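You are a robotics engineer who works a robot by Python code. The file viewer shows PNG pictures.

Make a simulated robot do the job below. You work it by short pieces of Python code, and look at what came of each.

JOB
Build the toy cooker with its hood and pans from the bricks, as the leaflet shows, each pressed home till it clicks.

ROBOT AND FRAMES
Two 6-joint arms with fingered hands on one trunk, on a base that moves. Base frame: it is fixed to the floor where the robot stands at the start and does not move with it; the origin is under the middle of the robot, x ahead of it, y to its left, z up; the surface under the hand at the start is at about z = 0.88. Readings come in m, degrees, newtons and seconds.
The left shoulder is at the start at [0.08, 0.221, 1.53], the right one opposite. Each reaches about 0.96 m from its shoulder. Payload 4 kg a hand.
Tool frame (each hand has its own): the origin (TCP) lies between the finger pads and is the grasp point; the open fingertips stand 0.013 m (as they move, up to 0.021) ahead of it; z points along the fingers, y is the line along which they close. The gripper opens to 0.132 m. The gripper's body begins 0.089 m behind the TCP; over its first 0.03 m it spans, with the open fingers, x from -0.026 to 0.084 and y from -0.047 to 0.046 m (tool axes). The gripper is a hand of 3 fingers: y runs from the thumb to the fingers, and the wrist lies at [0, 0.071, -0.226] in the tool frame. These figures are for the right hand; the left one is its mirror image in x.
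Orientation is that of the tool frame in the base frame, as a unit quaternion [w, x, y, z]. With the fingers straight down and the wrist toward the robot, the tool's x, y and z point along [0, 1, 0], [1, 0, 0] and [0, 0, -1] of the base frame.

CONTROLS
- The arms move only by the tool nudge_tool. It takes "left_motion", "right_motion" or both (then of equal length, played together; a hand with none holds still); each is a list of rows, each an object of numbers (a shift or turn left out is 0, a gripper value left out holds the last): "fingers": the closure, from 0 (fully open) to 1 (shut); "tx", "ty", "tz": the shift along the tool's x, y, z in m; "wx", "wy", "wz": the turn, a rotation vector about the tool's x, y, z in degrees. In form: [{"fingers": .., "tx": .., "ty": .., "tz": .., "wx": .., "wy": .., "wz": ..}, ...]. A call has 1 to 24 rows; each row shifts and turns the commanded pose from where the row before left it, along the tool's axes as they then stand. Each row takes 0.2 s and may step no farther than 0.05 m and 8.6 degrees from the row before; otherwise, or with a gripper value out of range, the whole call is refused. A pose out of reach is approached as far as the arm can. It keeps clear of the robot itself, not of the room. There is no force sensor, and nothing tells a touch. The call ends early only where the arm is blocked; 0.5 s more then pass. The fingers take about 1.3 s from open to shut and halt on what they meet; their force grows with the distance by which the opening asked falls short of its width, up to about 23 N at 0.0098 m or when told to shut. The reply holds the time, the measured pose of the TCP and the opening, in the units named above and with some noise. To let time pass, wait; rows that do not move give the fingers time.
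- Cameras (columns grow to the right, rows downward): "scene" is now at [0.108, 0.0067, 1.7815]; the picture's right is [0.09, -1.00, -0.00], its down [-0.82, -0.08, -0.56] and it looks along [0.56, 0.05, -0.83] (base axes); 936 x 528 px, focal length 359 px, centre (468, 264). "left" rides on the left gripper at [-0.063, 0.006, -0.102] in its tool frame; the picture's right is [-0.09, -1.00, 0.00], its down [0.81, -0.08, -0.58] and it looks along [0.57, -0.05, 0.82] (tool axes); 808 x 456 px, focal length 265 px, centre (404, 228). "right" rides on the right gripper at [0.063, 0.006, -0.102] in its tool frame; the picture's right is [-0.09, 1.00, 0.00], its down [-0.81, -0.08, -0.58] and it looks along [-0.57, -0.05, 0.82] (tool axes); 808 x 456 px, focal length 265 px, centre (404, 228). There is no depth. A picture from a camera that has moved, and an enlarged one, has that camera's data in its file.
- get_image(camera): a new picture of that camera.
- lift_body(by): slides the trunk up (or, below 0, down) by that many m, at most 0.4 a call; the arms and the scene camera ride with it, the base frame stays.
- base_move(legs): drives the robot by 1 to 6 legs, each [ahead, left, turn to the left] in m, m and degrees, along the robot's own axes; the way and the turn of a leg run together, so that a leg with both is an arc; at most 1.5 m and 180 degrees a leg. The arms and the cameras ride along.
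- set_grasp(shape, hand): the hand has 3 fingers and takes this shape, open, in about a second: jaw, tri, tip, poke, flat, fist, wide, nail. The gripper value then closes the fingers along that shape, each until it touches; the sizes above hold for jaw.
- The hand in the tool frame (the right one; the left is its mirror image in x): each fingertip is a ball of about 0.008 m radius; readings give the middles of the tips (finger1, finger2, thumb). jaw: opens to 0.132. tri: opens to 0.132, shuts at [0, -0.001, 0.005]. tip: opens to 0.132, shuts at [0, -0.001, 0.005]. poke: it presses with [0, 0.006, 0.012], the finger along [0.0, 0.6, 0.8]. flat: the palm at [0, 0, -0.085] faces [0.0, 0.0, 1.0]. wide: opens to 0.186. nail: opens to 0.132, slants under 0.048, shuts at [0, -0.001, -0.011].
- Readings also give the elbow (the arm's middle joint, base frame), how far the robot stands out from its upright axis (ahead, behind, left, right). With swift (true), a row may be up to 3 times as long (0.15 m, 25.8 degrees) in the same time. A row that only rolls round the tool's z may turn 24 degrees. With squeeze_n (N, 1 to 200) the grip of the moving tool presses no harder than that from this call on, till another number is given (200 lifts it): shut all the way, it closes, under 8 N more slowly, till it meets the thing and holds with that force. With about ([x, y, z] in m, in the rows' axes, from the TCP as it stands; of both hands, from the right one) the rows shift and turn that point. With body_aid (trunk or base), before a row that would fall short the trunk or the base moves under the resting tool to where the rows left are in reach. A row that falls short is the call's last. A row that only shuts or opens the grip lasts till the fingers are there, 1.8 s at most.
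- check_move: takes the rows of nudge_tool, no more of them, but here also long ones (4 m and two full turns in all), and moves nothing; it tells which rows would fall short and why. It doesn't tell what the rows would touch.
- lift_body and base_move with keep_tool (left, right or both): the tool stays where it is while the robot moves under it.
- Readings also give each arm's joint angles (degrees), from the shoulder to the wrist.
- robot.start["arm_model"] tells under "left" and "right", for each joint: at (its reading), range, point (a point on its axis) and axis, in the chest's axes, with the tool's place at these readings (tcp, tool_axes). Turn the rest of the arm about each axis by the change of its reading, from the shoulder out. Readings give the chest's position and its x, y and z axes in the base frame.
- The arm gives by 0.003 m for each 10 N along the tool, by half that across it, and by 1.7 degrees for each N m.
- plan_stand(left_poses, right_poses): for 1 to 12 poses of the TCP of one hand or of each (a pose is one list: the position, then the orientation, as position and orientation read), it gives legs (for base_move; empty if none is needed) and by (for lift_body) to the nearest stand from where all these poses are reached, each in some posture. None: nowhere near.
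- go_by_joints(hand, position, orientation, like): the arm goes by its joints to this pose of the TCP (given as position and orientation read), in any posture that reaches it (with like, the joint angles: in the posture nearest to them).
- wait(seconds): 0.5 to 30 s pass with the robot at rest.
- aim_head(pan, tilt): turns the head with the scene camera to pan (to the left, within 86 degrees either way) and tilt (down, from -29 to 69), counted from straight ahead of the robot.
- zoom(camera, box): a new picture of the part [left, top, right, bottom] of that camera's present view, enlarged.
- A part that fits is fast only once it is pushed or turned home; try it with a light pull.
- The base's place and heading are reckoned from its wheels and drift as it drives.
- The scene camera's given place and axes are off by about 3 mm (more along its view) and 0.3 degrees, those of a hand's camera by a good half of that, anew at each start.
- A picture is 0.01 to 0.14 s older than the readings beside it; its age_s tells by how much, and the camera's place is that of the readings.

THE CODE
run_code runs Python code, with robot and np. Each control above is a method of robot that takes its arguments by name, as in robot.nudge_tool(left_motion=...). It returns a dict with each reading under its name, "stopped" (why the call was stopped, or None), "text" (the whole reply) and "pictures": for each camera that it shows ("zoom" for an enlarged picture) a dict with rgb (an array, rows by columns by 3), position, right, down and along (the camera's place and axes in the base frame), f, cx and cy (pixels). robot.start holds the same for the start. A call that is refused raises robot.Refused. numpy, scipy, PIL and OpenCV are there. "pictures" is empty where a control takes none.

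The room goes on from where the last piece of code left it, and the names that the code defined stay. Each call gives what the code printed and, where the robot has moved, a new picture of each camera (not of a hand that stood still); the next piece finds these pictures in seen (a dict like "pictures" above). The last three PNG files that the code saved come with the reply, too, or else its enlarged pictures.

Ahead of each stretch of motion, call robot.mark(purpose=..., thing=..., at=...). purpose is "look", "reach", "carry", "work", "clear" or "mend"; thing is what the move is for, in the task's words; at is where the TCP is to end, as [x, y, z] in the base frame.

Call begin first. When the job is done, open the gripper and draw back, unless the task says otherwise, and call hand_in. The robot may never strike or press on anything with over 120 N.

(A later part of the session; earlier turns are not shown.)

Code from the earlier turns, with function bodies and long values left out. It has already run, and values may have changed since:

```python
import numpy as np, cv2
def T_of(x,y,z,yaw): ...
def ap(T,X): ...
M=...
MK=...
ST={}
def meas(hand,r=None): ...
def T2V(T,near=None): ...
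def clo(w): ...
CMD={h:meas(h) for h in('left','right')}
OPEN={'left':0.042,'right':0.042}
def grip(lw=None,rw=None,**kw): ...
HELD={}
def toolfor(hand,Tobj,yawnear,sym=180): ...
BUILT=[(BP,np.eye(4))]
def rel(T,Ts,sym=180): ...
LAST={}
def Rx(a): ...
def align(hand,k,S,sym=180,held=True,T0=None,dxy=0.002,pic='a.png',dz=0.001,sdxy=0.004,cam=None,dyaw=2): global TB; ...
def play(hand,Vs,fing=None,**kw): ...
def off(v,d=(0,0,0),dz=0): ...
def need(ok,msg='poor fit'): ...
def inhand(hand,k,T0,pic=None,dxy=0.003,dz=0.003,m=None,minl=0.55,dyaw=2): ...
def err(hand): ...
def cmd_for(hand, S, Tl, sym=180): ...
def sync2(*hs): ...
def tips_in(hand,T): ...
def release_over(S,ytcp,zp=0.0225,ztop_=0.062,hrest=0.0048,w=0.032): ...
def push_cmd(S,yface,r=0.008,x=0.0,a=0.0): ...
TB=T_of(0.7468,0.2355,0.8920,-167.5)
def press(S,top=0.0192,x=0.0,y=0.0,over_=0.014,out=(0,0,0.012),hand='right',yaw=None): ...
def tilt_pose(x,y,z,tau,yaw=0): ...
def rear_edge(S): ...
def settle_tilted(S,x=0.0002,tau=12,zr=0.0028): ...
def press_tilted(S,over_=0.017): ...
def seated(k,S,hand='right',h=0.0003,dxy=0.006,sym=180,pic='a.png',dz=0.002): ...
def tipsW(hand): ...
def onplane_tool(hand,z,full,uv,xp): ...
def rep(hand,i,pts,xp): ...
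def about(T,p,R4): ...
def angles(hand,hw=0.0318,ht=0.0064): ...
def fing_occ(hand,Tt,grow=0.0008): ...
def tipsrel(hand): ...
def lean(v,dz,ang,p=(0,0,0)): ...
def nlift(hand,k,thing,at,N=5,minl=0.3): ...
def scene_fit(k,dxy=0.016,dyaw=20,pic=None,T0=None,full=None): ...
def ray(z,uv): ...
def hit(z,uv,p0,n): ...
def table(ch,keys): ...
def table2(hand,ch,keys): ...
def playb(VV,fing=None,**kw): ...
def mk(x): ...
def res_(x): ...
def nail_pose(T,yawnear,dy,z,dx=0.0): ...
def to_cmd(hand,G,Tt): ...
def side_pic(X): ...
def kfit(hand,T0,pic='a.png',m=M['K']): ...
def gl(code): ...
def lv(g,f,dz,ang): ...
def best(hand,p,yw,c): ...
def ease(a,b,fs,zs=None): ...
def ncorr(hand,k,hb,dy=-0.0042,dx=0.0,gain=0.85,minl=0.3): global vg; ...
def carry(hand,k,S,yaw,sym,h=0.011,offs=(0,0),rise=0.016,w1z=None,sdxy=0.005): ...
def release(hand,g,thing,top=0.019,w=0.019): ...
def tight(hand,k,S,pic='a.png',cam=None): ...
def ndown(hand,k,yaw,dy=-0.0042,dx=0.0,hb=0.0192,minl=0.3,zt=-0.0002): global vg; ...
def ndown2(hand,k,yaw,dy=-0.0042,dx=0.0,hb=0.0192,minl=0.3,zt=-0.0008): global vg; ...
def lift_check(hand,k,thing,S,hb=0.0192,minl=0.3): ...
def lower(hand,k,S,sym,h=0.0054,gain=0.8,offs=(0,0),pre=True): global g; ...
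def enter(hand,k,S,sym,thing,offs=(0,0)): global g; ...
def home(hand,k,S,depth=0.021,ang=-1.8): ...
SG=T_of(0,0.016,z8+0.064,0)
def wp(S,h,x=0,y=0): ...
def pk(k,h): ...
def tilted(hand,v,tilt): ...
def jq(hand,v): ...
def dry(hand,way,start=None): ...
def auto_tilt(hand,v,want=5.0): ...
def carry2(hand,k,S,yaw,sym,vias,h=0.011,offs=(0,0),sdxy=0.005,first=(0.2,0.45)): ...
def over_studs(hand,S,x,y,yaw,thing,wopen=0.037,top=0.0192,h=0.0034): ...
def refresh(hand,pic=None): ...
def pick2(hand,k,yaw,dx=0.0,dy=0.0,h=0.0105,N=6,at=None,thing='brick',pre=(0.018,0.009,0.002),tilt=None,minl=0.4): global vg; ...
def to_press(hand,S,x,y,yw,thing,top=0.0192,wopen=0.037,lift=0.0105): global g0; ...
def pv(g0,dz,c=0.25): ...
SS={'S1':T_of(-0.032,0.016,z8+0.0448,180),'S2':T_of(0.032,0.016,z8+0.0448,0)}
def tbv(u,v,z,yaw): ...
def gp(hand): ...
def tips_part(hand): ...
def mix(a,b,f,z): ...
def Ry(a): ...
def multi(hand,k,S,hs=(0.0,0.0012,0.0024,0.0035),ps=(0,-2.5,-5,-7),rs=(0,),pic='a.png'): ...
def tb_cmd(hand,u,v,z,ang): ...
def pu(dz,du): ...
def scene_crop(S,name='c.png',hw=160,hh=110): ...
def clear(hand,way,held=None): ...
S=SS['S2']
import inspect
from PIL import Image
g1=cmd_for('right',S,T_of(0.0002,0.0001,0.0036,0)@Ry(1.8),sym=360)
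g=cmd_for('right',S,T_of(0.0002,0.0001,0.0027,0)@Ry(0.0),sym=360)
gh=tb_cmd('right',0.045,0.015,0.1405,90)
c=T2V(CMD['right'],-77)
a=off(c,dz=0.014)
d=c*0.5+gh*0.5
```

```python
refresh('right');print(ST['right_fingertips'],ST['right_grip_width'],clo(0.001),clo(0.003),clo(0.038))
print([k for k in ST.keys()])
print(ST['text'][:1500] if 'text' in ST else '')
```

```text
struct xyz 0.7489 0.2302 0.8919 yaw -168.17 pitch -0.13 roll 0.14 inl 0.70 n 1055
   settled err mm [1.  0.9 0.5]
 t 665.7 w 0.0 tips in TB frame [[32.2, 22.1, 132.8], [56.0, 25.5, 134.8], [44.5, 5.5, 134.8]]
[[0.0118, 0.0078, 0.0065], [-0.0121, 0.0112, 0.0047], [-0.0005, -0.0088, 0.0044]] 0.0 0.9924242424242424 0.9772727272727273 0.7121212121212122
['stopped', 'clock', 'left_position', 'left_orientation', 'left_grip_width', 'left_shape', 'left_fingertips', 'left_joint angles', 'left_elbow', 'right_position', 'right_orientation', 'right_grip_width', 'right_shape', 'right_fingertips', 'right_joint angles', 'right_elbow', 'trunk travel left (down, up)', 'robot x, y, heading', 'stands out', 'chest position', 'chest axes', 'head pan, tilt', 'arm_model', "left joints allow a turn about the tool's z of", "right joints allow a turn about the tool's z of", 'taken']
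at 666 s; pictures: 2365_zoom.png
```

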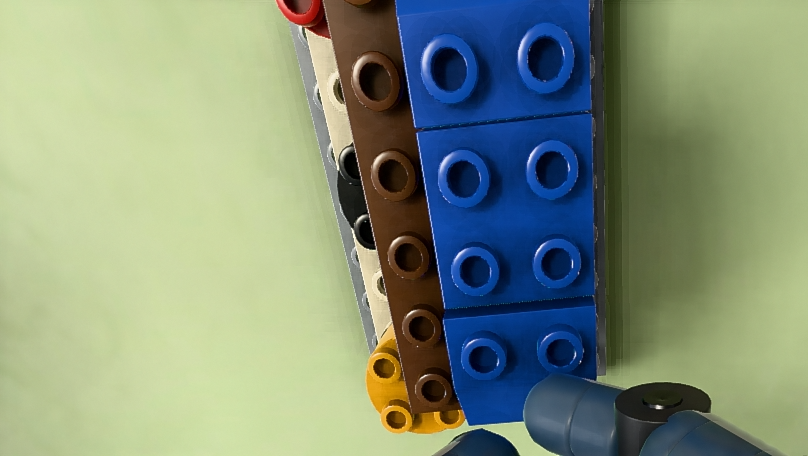

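```python
print(ST['right_shape'])
c=T2V(CMD['right'],-77)
g=off(c,TB[:3,:3]@np.array([0.0008,-0.003,0]),dz=-0.002)
play('right',[g]);refresh('right',pic='b.png');print(ST['right_fingertips'])
```

```text
jaw
 t 666.6 err mm [0.4 1.9 1.2] w 0.0 None
 struct xyz 0.7489 0.2318 0.8927 yaw -168.09 pitch -0.15 roll -0.01 inl 0.68 n 1067
   settled err mm [1.1 2.8 1.1]
 t 666.6 w 0.0 tips in TB frame [[33.8, 12.2, 132.7], [57.0, 13.5, 134.7], [44.4, 10.0, 134.8]]
[[0.0109, 0.0016, 0.0045], [-0.0123, 0.0029, 0.0027], [0.0003, -0.0006, 0.0024]]
at 667 s; pictures: scene, right, b.png
```

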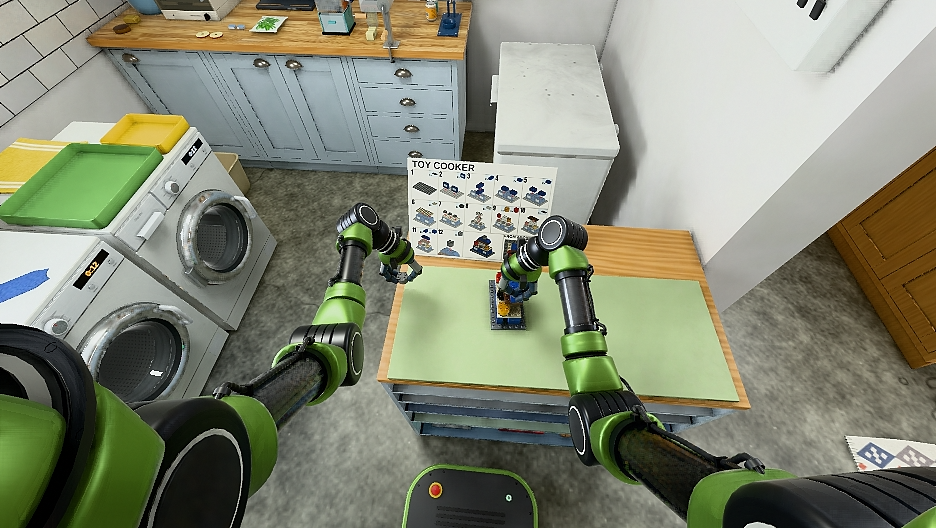

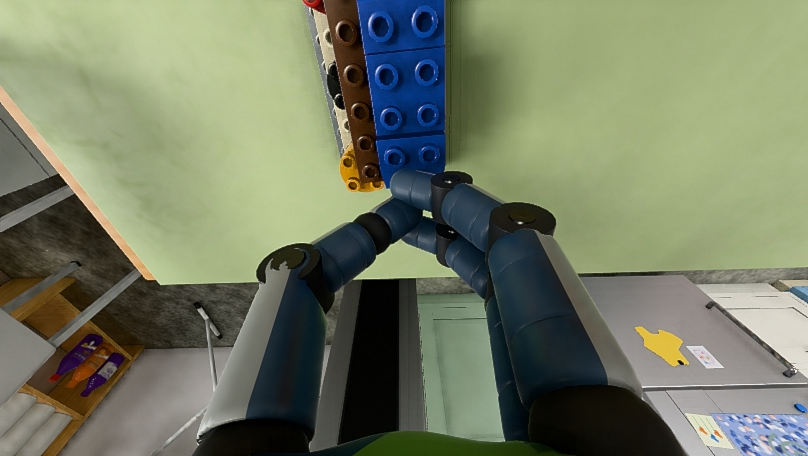

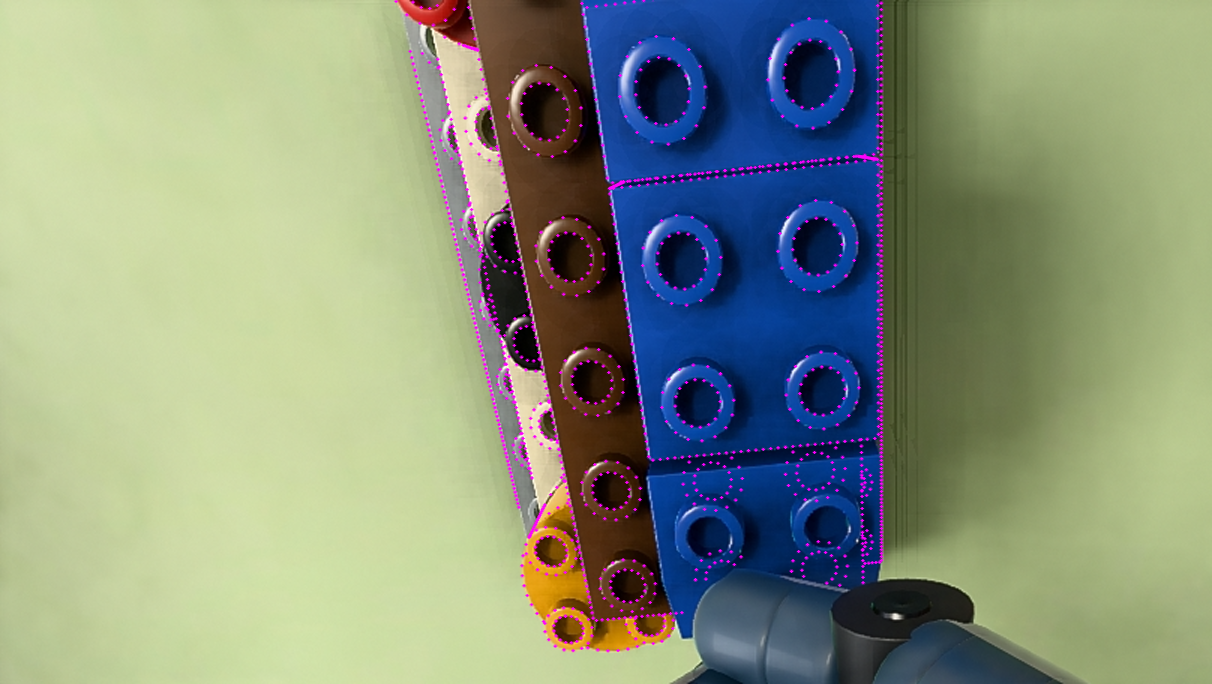

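```python
c=T2V(CMD['right'],-77)
g1=off(c,TB[:3,:3]@np.array([-0.0006,0.003,0]),dz=-0.002);g=off(g1,dz=-0.004)
play('right',[g1,g]);refresh('right',pic='b.png');print(ST['right_fingertips'])
multi('right','S2',S,hs=(0.002,0.0035),ps=(0,2.5,5))
```

```text
t 667.3 err mm [0.3 0.9 1.4] w 0.0 None
 struct xyz 0.7470 0.2310 0.8921 yaw -168.21 pitch -0.17 roll 0.02 inl 0.74 n 1000
   settled err mm [-1.   2.1  0.6]
 t 667.3 w 0.0 tips in TB frame [[33.3, 15.3, 126.7], [56.5, 16.6, 128.6], [43.7, 13.6, 130.0]]
[[0.0109, 0.0016, 0.0045], [-0.0123, 0.0029, 0.0027], [0.0005, 0.0, 0.0012]]
   [ 0.03 -0.06  3.23  0.29  1.02 -0.02] inl 0.77 n 138
   [ 0.03 -0.02  3.29  0.41  0.98  0.  ] inl 0.75 n 138
   [ 0.11 -0.14  3.26  0.12  0.82 -0.16] inl 0.73 n 138
   [-0.17  0.28  3.83  1.3  -1.34  0.38] inl 0.40 n 146
at 667 s; pictures: scene, right, b.png, a.png
```

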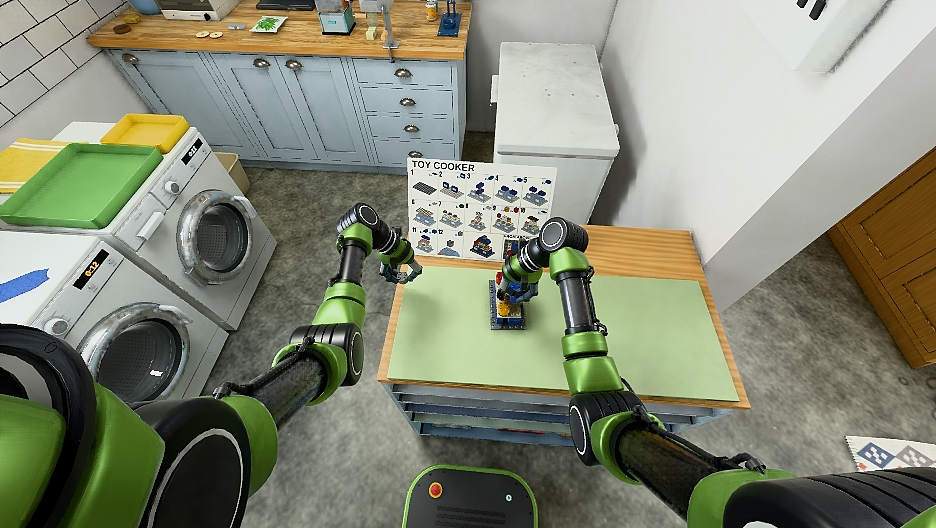

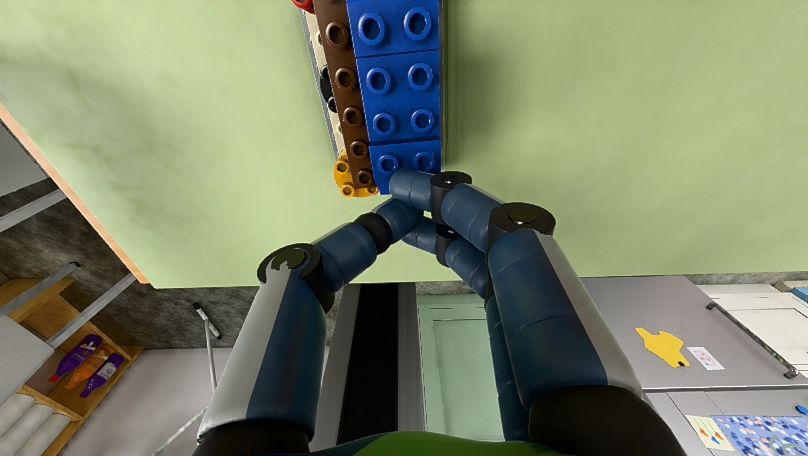

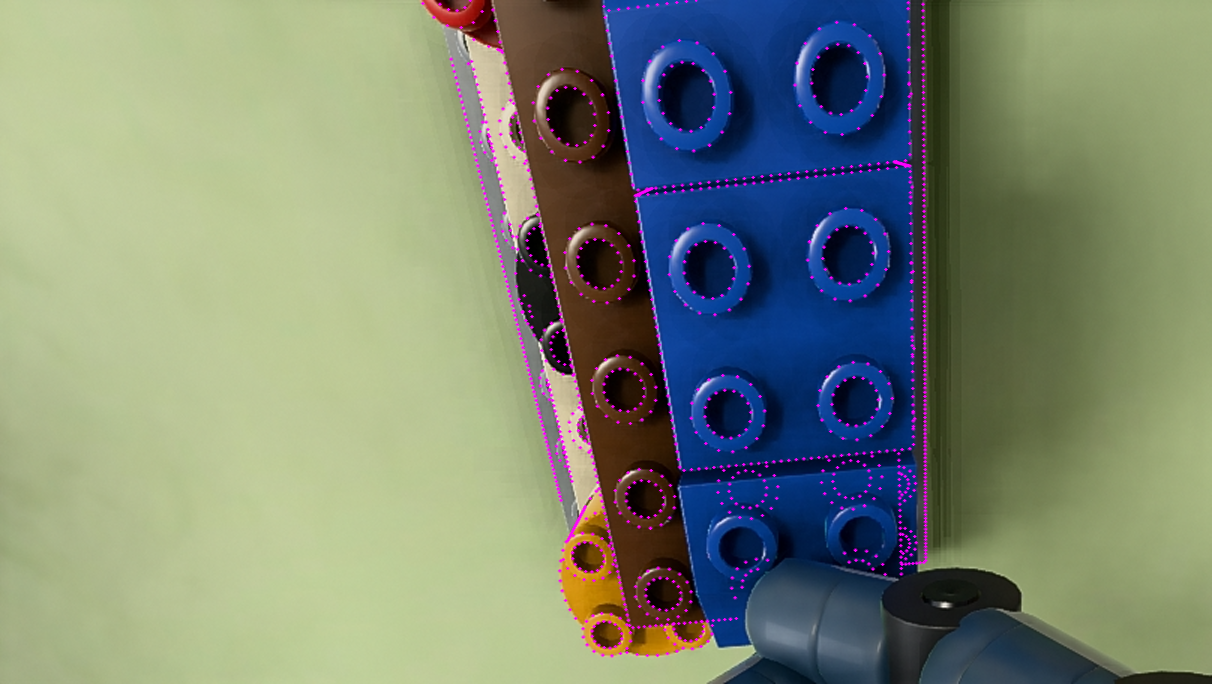

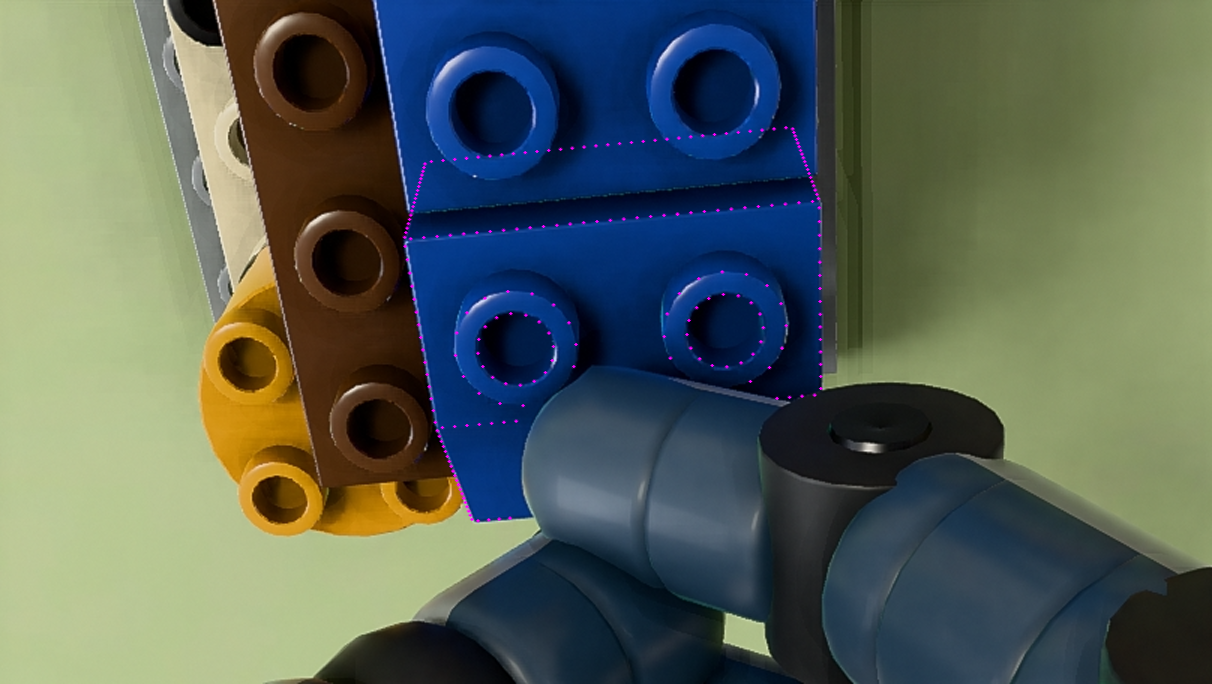

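```python
g0=g.copy()
play('right',[pv(g0,dz,0.12) for dz in (-0.002,-0.005,-0.008,-0.011)]);refresh('right',pic='b.png');print(ST['right_fingertips'])
multi('right','S2',S,hs=(0.0,0.0012,0.0024,0.0035),ps=(-2.5,0,2.5,5));
```

```text
t 668.7 err mm [1.2 0.1 6.8] w 0.0 None
 struct xyz 0.7487 0.2314 0.8919 yaw -168.22 pitch -0.09 roll 0.21 inl 0.72 n 1014
   settled err mm [1.1 1.1 5.4]
 t 668.7 w 0.0 tips in TB frame [[32.5, 15.5, 123.8], [56.2, 19.7, 122.5], [43.5, 16.8, 124.1]]
[[0.0115, -0.0013, 0.0015], [-0.0123, 0.0029, 0.0027], [0.0005, 0.0, 0.0012]]
   [ 0.05  1.44  4.23  5.64 -2.57  0.59] inl 0.57 n 139
   [-0.88  0.58  5.21  0.83 -3.07  2.33] inl 0.46 n 137
   [-0.57 -0.17  2.6  -0.16  0.14 -1.09] inl 0.45 n 133
   [-0.3   1.43  5.09  4.65 -2.34  0.38] inl 0.45 n 132
at 669 s; pictures: scene, right, b.png, a.png
```

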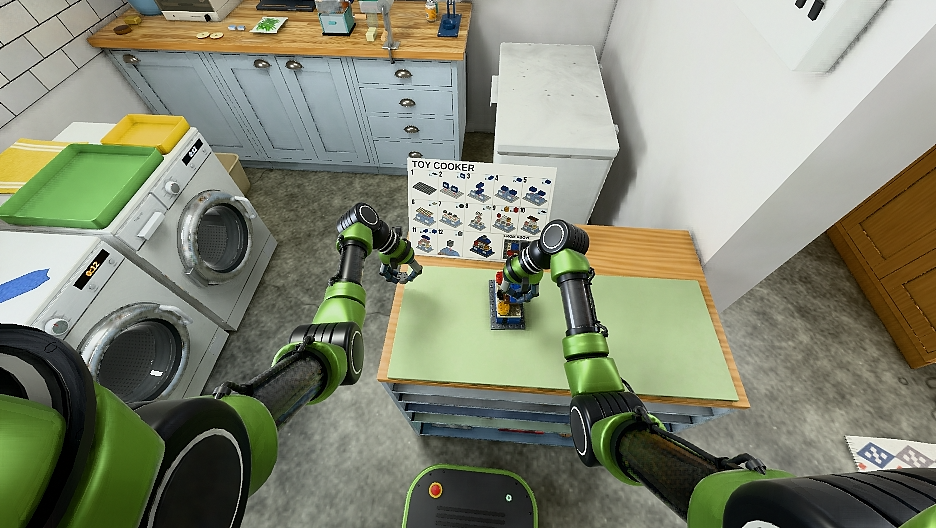

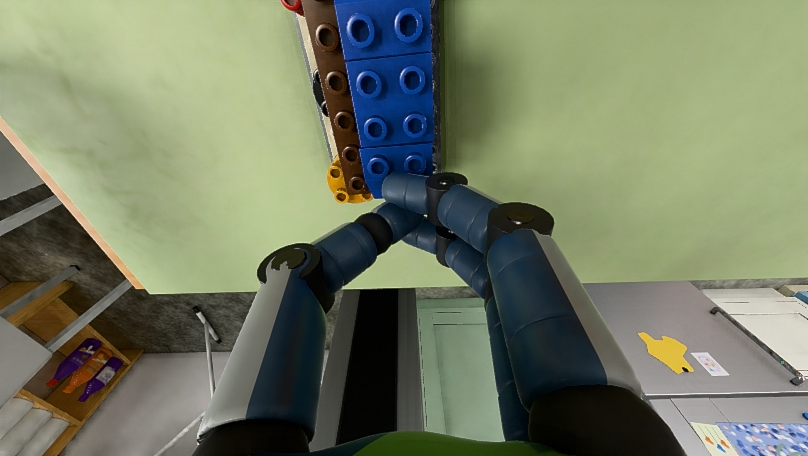

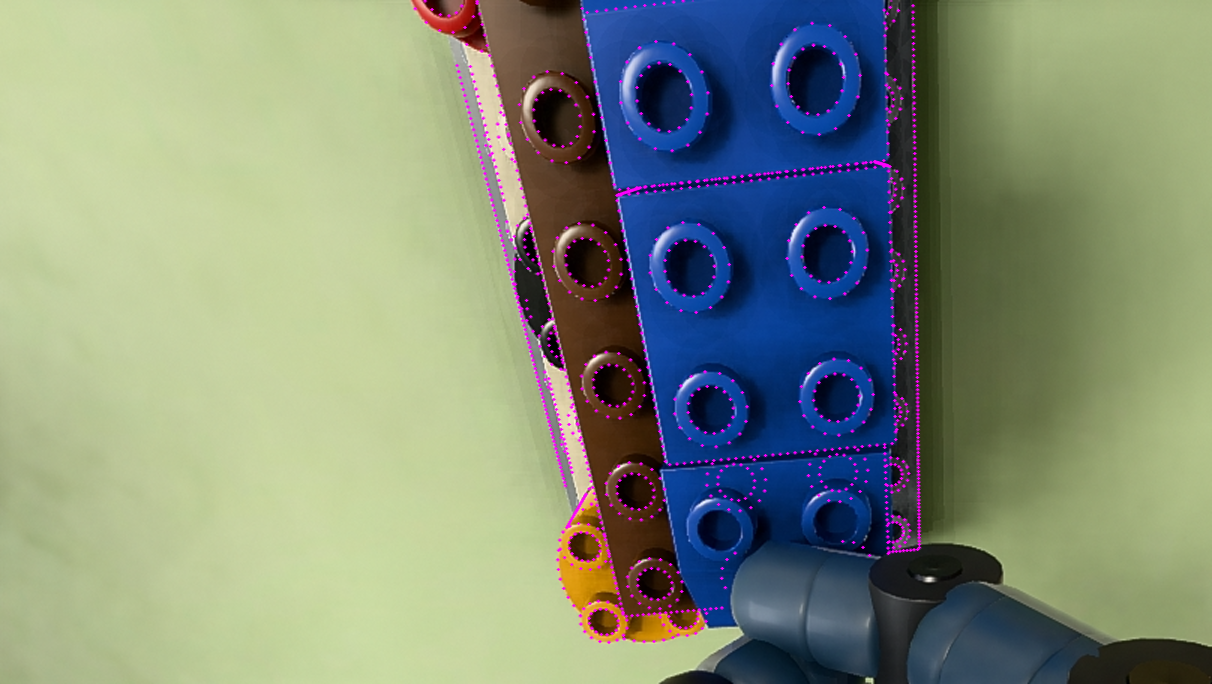

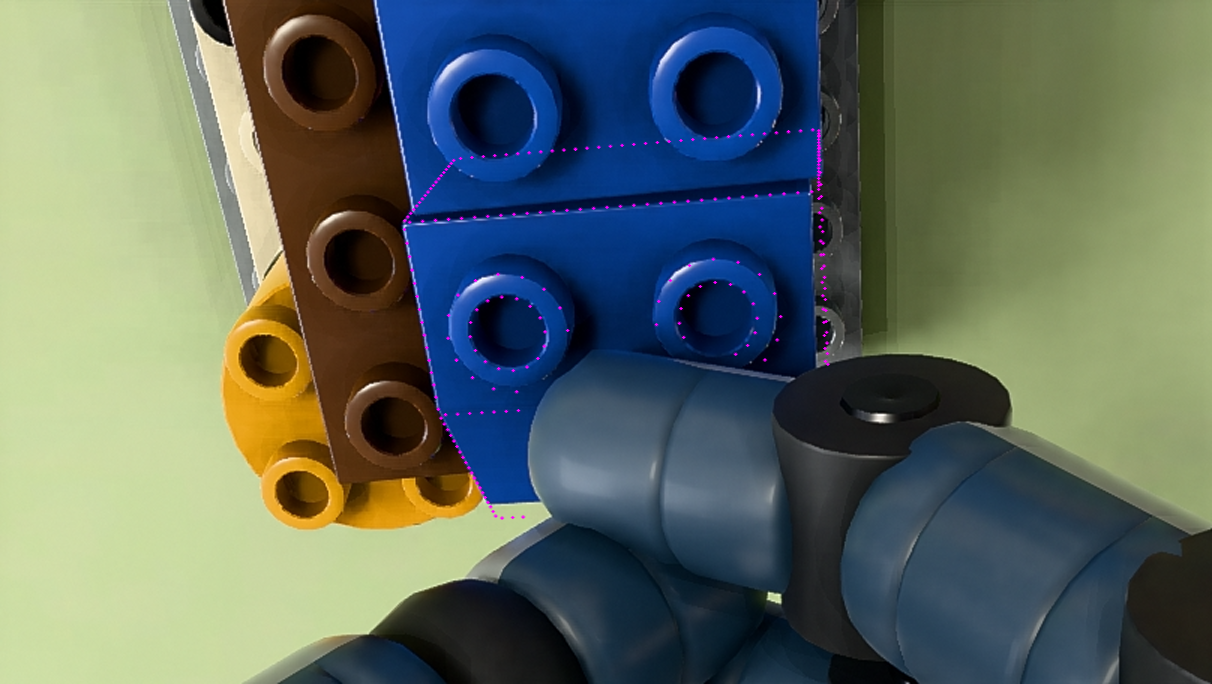

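```python
multi('right','S2',S,hs=(0.0006,0.0012,0.0018,0.0024),ps=(-1,1,3),rs=(1.5,3));
```

```text
[ 0.31 -0.05  0.64  2.87 -0.54 -0.25] inl 0.72 n 134
   [ 0.3  -0.05  0.65  2.87 -0.53 -0.25] inl 0.72 n 134
   [ 0.31 -0.05  0.63  2.87 -0.54 -0.24] inl 0.72 n 134
   [ 0.28 -0.06  0.65  2.85 -0.49 -0.26] inl 0.71 n 134
at 669 s; pictures: a.png
```

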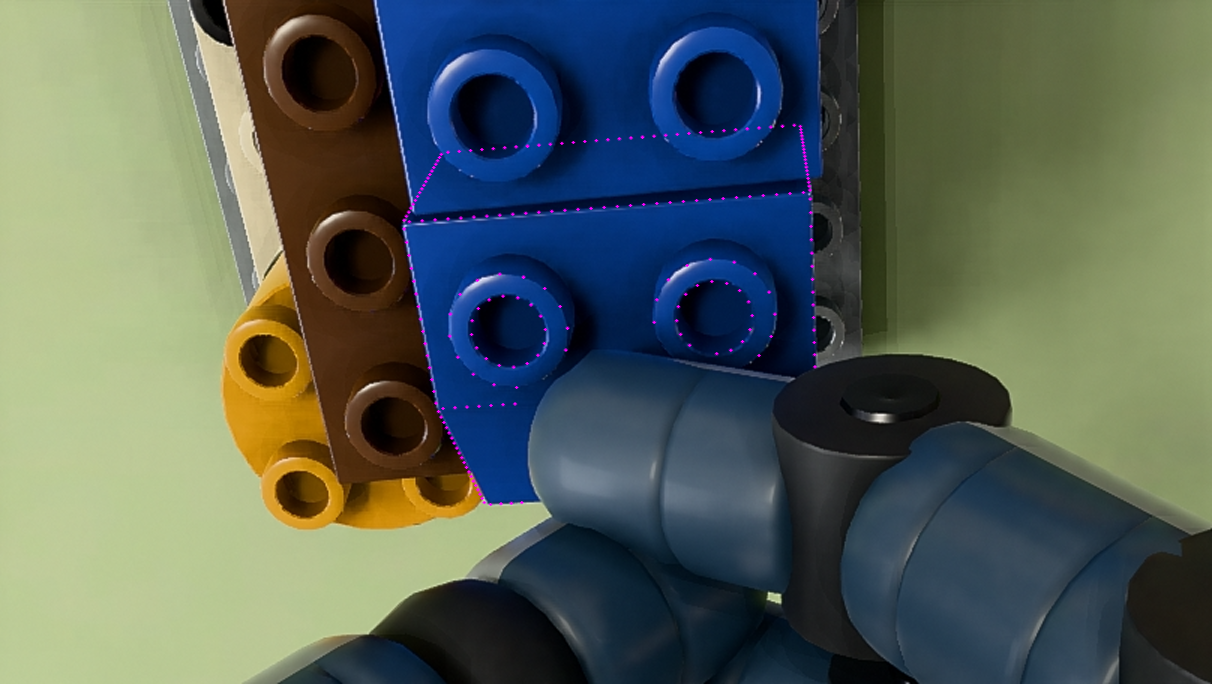

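```python
play('right',[pv(g0,-0.014,0.2),pv(g0,-0.017,0.22)]);refresh('right',pic='b.png');print(ST['right_fingertips'])
multi('right','S2',S,hs=(0.0,0.0006,0.0012),ps=(-1,1),rs=(0,1.5,3));
```

```text
t 669.5 err mm [-0.1  0.4  9.9] w 0.0 None
 struct xyz 0.7477 0.2311 0.8912 yaw -168.23 pitch -0.14 roll 0.19 inl 0.68 n 1044
   settled err mm [0.1 1.  8.8]
 t 669.5 w 0.0 tips in TB frame [[32.3, 16.8, 123.0], [56.2, 22.1, 120.6], [43.4, 19.2, 122.2]]
[[0.0117, -0.0024, 0.0005], [-0.0123, 0.0029, 0.0027], [0.0005, 0.0, 0.0012]]
   [ 0.23 -0.17 -0.15 -0.34 -0.42 -0.11] inl 0.73 n 134
   [ 0.16 -0.08  0.01 -0.13 -0.36 -0.09] inl 0.73 n 133
   [ 0.26 -0.19 -0.18 -0.39 -0.45 -0.14] inl 0.72 n 134
   [ 0.32 -0.21 -0.27 -0.41 -0.52 -0.17] inl 0.72 n 134
at 669 s; pictures: scene, b.png, a.png
```

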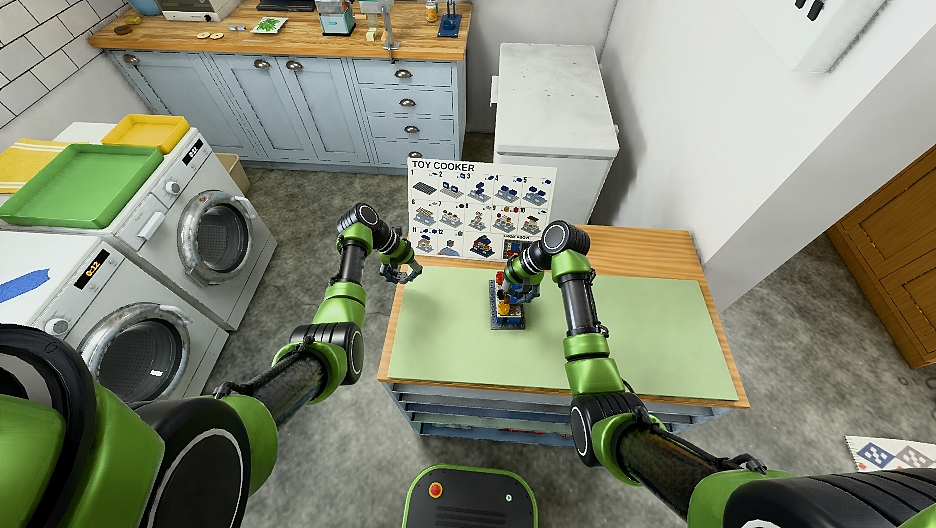

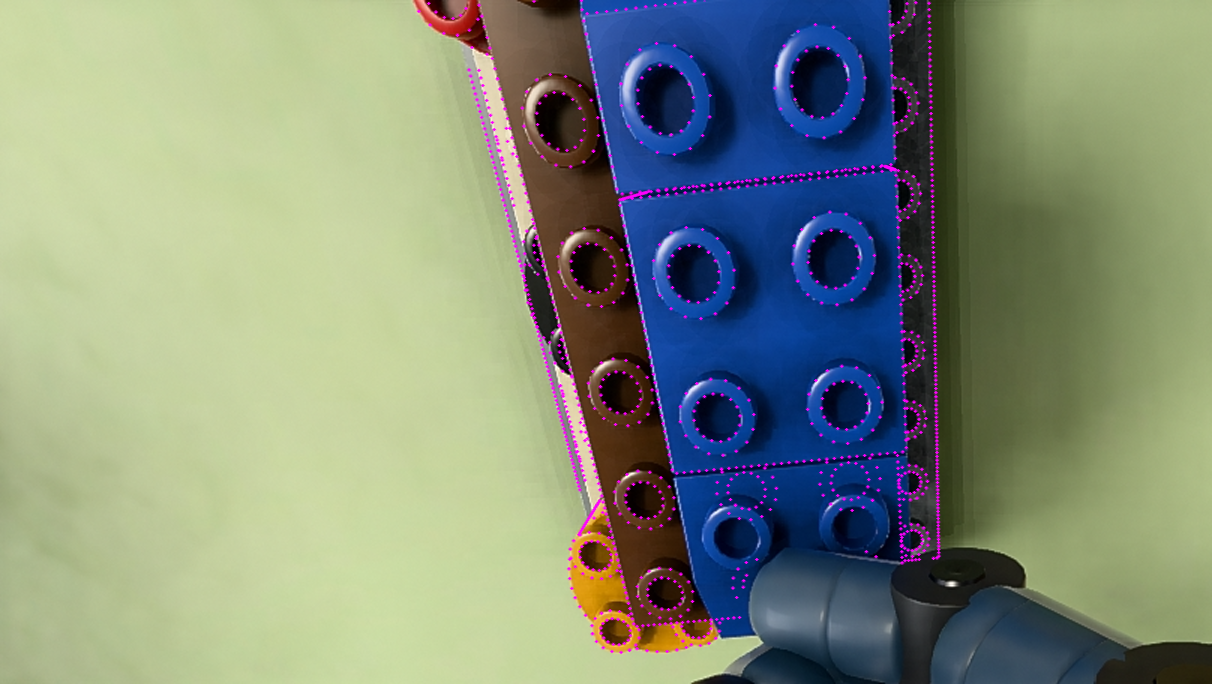

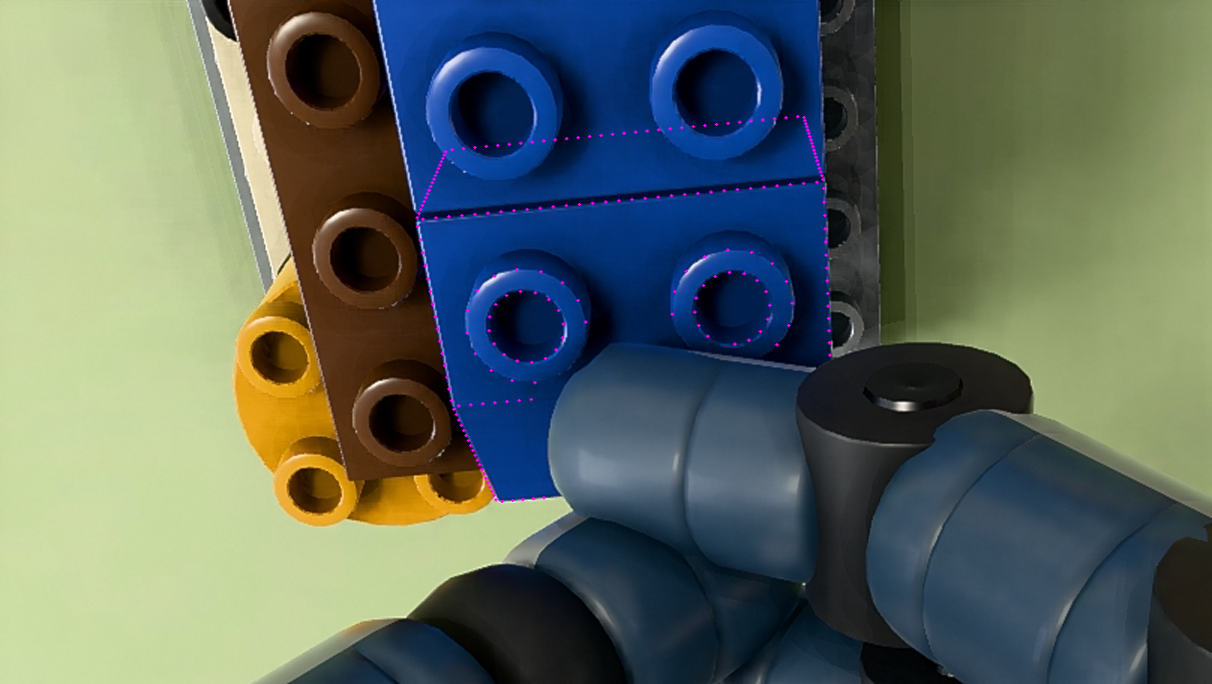

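```python
vr=np.array([0.66,-0.06,1.08,-78,0,0]);print(jq('right',vr))
robot.mark(purpose='clear',thing='blue slope brick',at=[0.66,-0.06,1.08])
up=off(g0,TB[:3,:3]@np.array([0.002,0.008,0]),dz=0.028)
play('right',[pv(g0,-0.008,0.2),off(g0,dz=0.006),up],fing=[None,None,clo(0.06)]);OPEN['right']=0.06
refresh('right',pic='b.png')
multi('right','S2',S,hs=(0.0,0.0006,0.0012),ps=(-1,1),rs=(0,1.5));
```

```text
([24, 13, 100, 44, -126, 83], -11.4)
 t 670.8 err mm [-0.   0.9  0.6] w 0.0585 None
 struct xyz 0.7491 0.2317 0.8916 yaw -168.14 pitch -0.18 roll 0.12 inl 0.70 n 1249
   settled err mm [ 0.2  2.  -0.1]
 t 670.8 w 0.0585 tips in TB frame [[34.9, 58.0, 153.8], [60.0, 59.8, 153.7], [47.2, -16.6, 154.9]]
   [-0.02 -0.05  0.42 -0.23 -0.23 -0.13] inl 0.76 n 176
   [-0.05 -0.03  0.48 -0.21 -0.21 -0.15] inl 0.75 n 176
   [-0.03 -0.04  0.44 -0.22 -0.22 -0.14] inl 0.75 n 176
   [-0.06 -0.03  0.49 -0.21 -0.21 -0.15] inl 0.75 n 176
at 671 s; pictures: scene, right, b.png, a.png
```

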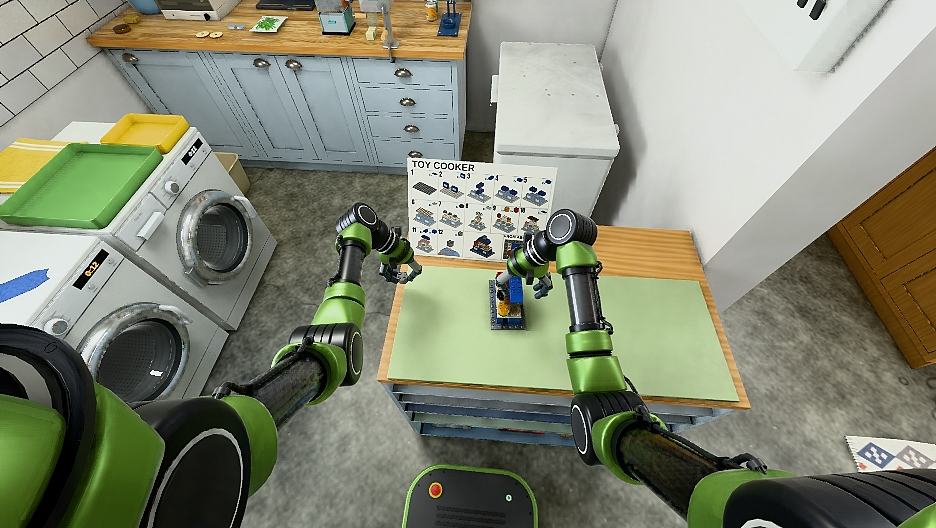

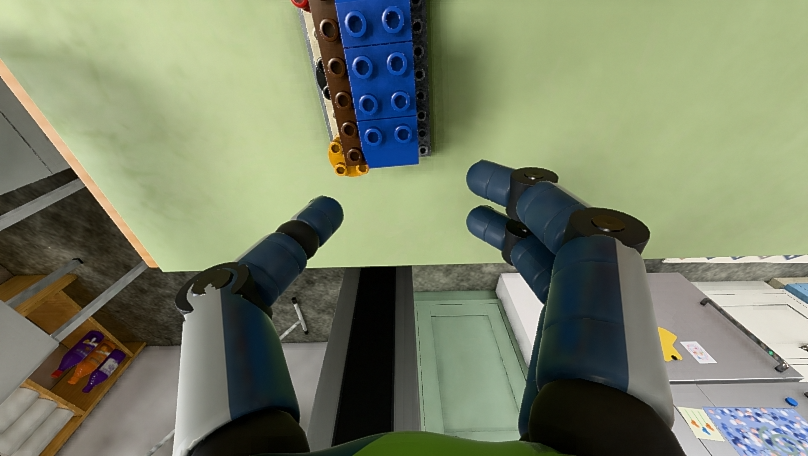

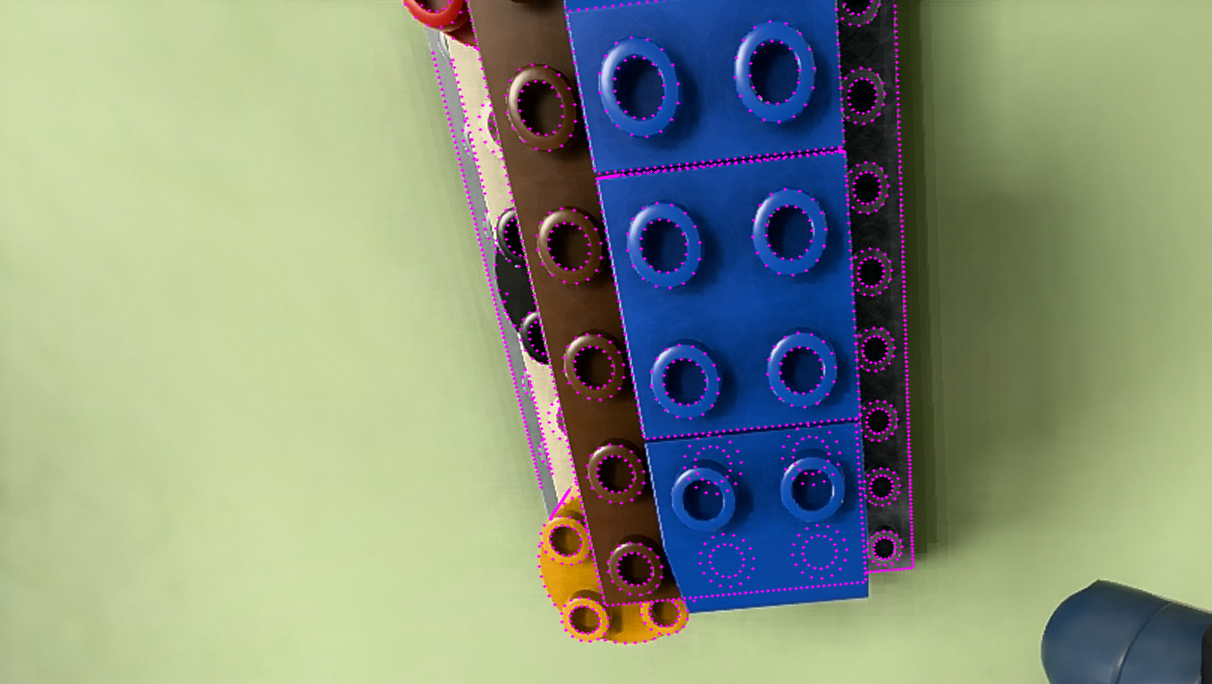

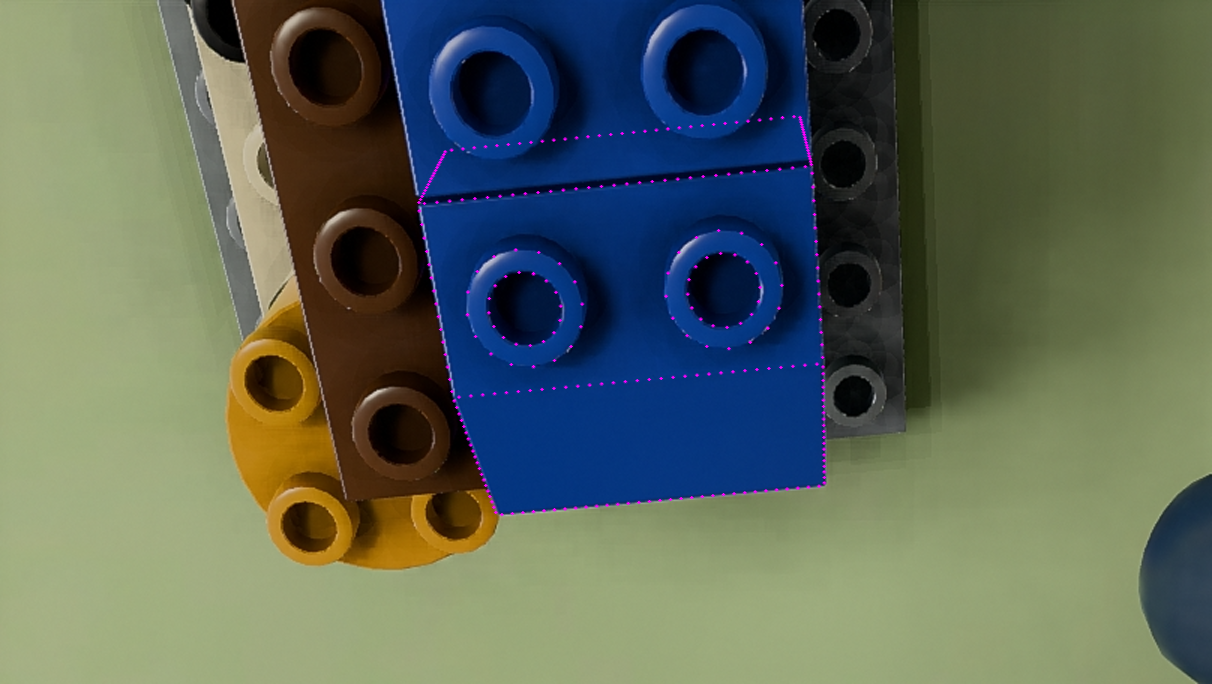

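```python
print(BUILT[-3:])
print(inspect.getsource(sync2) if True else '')
for v in ([0.70,-0.05,1.04,-78,0,0],[0.72,-0.05,1.04,-90,0,0],[0.70,-0.06,1.05,-50,0,0],[0.70,-0.06,1.05,-30,0,0],[0.72,-0.03,1.03,-110,0,0],[0.74,-0.03,1.03,-130,0,0]):
    print(v,jq('right',np.array(v)))
print(rel(SG,np.eye(4)), MK['G'])
print(HELD['left'])
```

```text
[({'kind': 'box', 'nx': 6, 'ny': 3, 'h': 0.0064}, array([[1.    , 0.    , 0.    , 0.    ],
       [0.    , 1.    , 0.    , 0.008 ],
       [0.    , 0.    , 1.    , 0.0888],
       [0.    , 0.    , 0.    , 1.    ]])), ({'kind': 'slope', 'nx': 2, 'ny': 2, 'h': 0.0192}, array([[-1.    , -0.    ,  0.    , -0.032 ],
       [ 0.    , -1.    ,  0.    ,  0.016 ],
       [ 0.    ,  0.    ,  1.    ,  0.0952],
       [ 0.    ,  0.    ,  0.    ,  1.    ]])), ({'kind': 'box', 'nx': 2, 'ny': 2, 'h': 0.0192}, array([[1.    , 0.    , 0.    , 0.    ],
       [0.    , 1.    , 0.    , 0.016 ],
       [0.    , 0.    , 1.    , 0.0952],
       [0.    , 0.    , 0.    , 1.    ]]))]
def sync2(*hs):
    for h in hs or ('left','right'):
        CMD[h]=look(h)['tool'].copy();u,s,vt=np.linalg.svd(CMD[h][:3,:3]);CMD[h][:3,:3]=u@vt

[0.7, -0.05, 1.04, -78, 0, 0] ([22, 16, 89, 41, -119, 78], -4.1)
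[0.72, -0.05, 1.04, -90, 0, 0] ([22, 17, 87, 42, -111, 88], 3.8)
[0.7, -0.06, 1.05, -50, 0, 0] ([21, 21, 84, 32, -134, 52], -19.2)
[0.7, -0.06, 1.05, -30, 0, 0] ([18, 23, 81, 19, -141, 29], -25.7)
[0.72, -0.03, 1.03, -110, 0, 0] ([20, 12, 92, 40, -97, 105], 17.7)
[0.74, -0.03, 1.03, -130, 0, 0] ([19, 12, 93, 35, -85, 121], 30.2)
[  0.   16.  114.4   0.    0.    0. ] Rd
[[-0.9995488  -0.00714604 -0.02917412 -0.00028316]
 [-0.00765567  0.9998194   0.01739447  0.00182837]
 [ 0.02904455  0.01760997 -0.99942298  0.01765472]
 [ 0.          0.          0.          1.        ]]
at 671 s; pictures: none, as the robot has not moved
```

```python
BUILT.append((M[MK['S2']],SS['S2']))
c=T2V(CMD['right'],-78);vr=np.array([0.72,-0.05,1.05,-122,0,0]);print(c,jq('right',vr))
robot.mark(purpose='clear',thing='blue slope brick',at=[0.72,-0.05,1.05])
N=8;ss=[(1-np.cos(np.pi*(i+1)/N))/2*0.5+0.5*(i+1)/N for i in range(N)]
Vs=[c*(1-s)+vr*s for s in ss]
print([round(float(np.linalg.norm(a[:3]-b[:3])),3) for a,b in zip([c]+Vs[:-1],Vs)],[round(float(a[3]-b[3]),1) for a,b in zip([c]+Vs[:-1],Vs)])
play('right',Vs,fing=[None,None,0.0]+[None]*(N-3));OPEN['right']=0.132
z=robot.zoom(camera='scene',box=[400,195,560,285]);Image.fromarray(z['pictures']['zoom']['rgb']).save('s.png')
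inhand('left','G',meas('left')@HELD['left'],minl=0.3)
```

```text
[  0.70750788   0.19846071   1.05093699 -77.97329428  -0.91102467   0.38189503] ([22, 11, 97, 38, -94, 114], 20.9)
[0.02, 0.029, 0.036, 0.039, 0.039, 0.036, 0.029, 0.02] [3.6, 5.1, 6.3, 7.0, 7.0, 6.3, 5.1, 3.6]
 t 673.6 err mm [-1.7  2.4 -1.3] w 0.1319 None
 world xyz 0.7391 0.5293 0.9412 yaw 7.58 pitch 0.65 roll -1.00 | tool xyz -0.0005 0.0016 0.0176 yaw -179.51 pitch -0.61 roll 179.21 inl 0.89 [[-12.1, 20.7, 5.3], [12.1, 18.8, 5.1], [-0.2, -21.2, 4.4]]
at 674 s; pictures: scene, right, s.png
```

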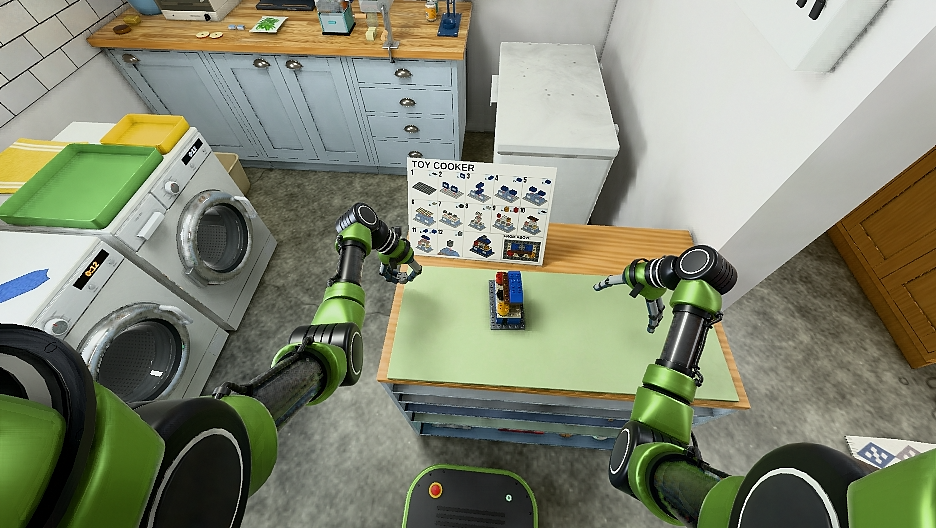

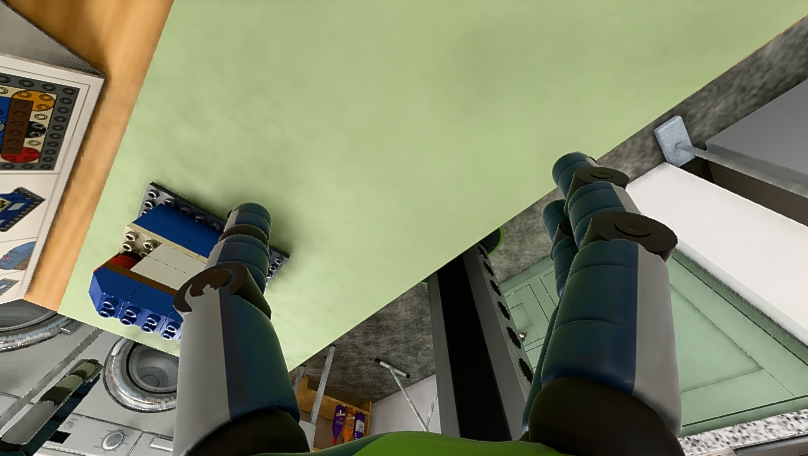

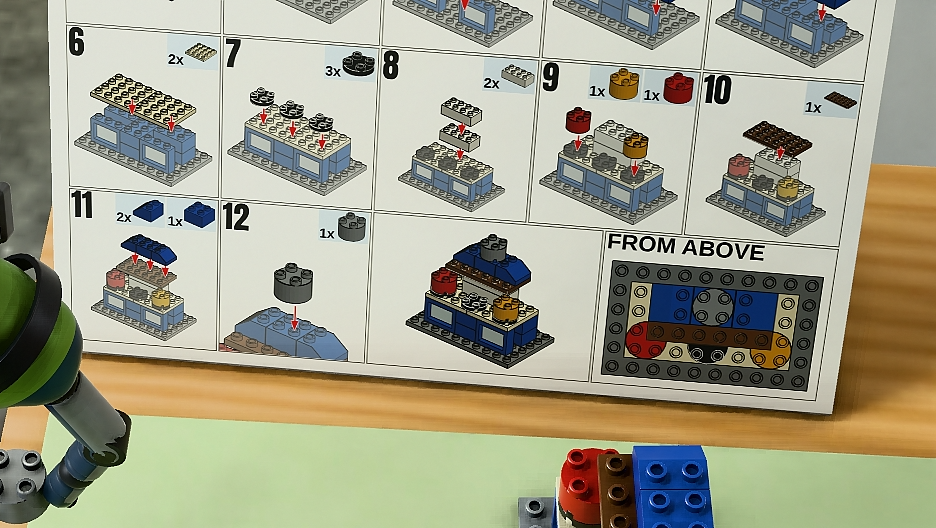

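```python
S=SG
vh=toolfor('left',TB@S@T_of(0,0,0.011,0),101,sym=90);print(vh,jq('left',vh));need(jq('left',vh)[1]>2)
robot.mark(purpose='carry',thing='grey round brick',at=[float(vh[0]),float(vh[1]),float(vh[2]-0.008)])
carry2('left','G',SG,101,90,[(0,-0.16,0.006),(0,-0.06,0.016),(0,-0.012,0.008)],first=(0.25,0.45))
```

```text
[  0.75249199   0.21449671   1.03456857 102.34185216   0.74608298  -0.28386253] ([-24, 30, 67, 34, -77, 118], 36.5)
 t 676.9 left 10 rows; meas [  0.7516   0.2143   1.0344 102.174    0.7568  -0.611 ] err mm [-0.9 -0.2 -0.2] w 0.0229 chest z 1.5624
 in-hand change [ 0.23 -0.26 -0.13  1.99  0.28  0.23]
 struct xyz 0.7488 0.2302 0.8928 yaw -168.30 pitch -0.33 roll 0.15 inl 0.74 n 1565 | part inl 0.94 n 188
 part vs slot: mm [-1.13 -1.4   9.64] deg [-2.06  0.23  0.18] | tool [  0.7529   0.2149   1.0346 102.1328   0.8556  -0.6215]
   settled err mm [0.4 0.4 0. ]
   tips from part origin, tool axes, height mm [[-12.3, 18.8, 12.7], [12.8, 17.5, 12.6], [0.5, -22.3, 12.6]]
at 677 s; pictures: scene, left, a.png
```

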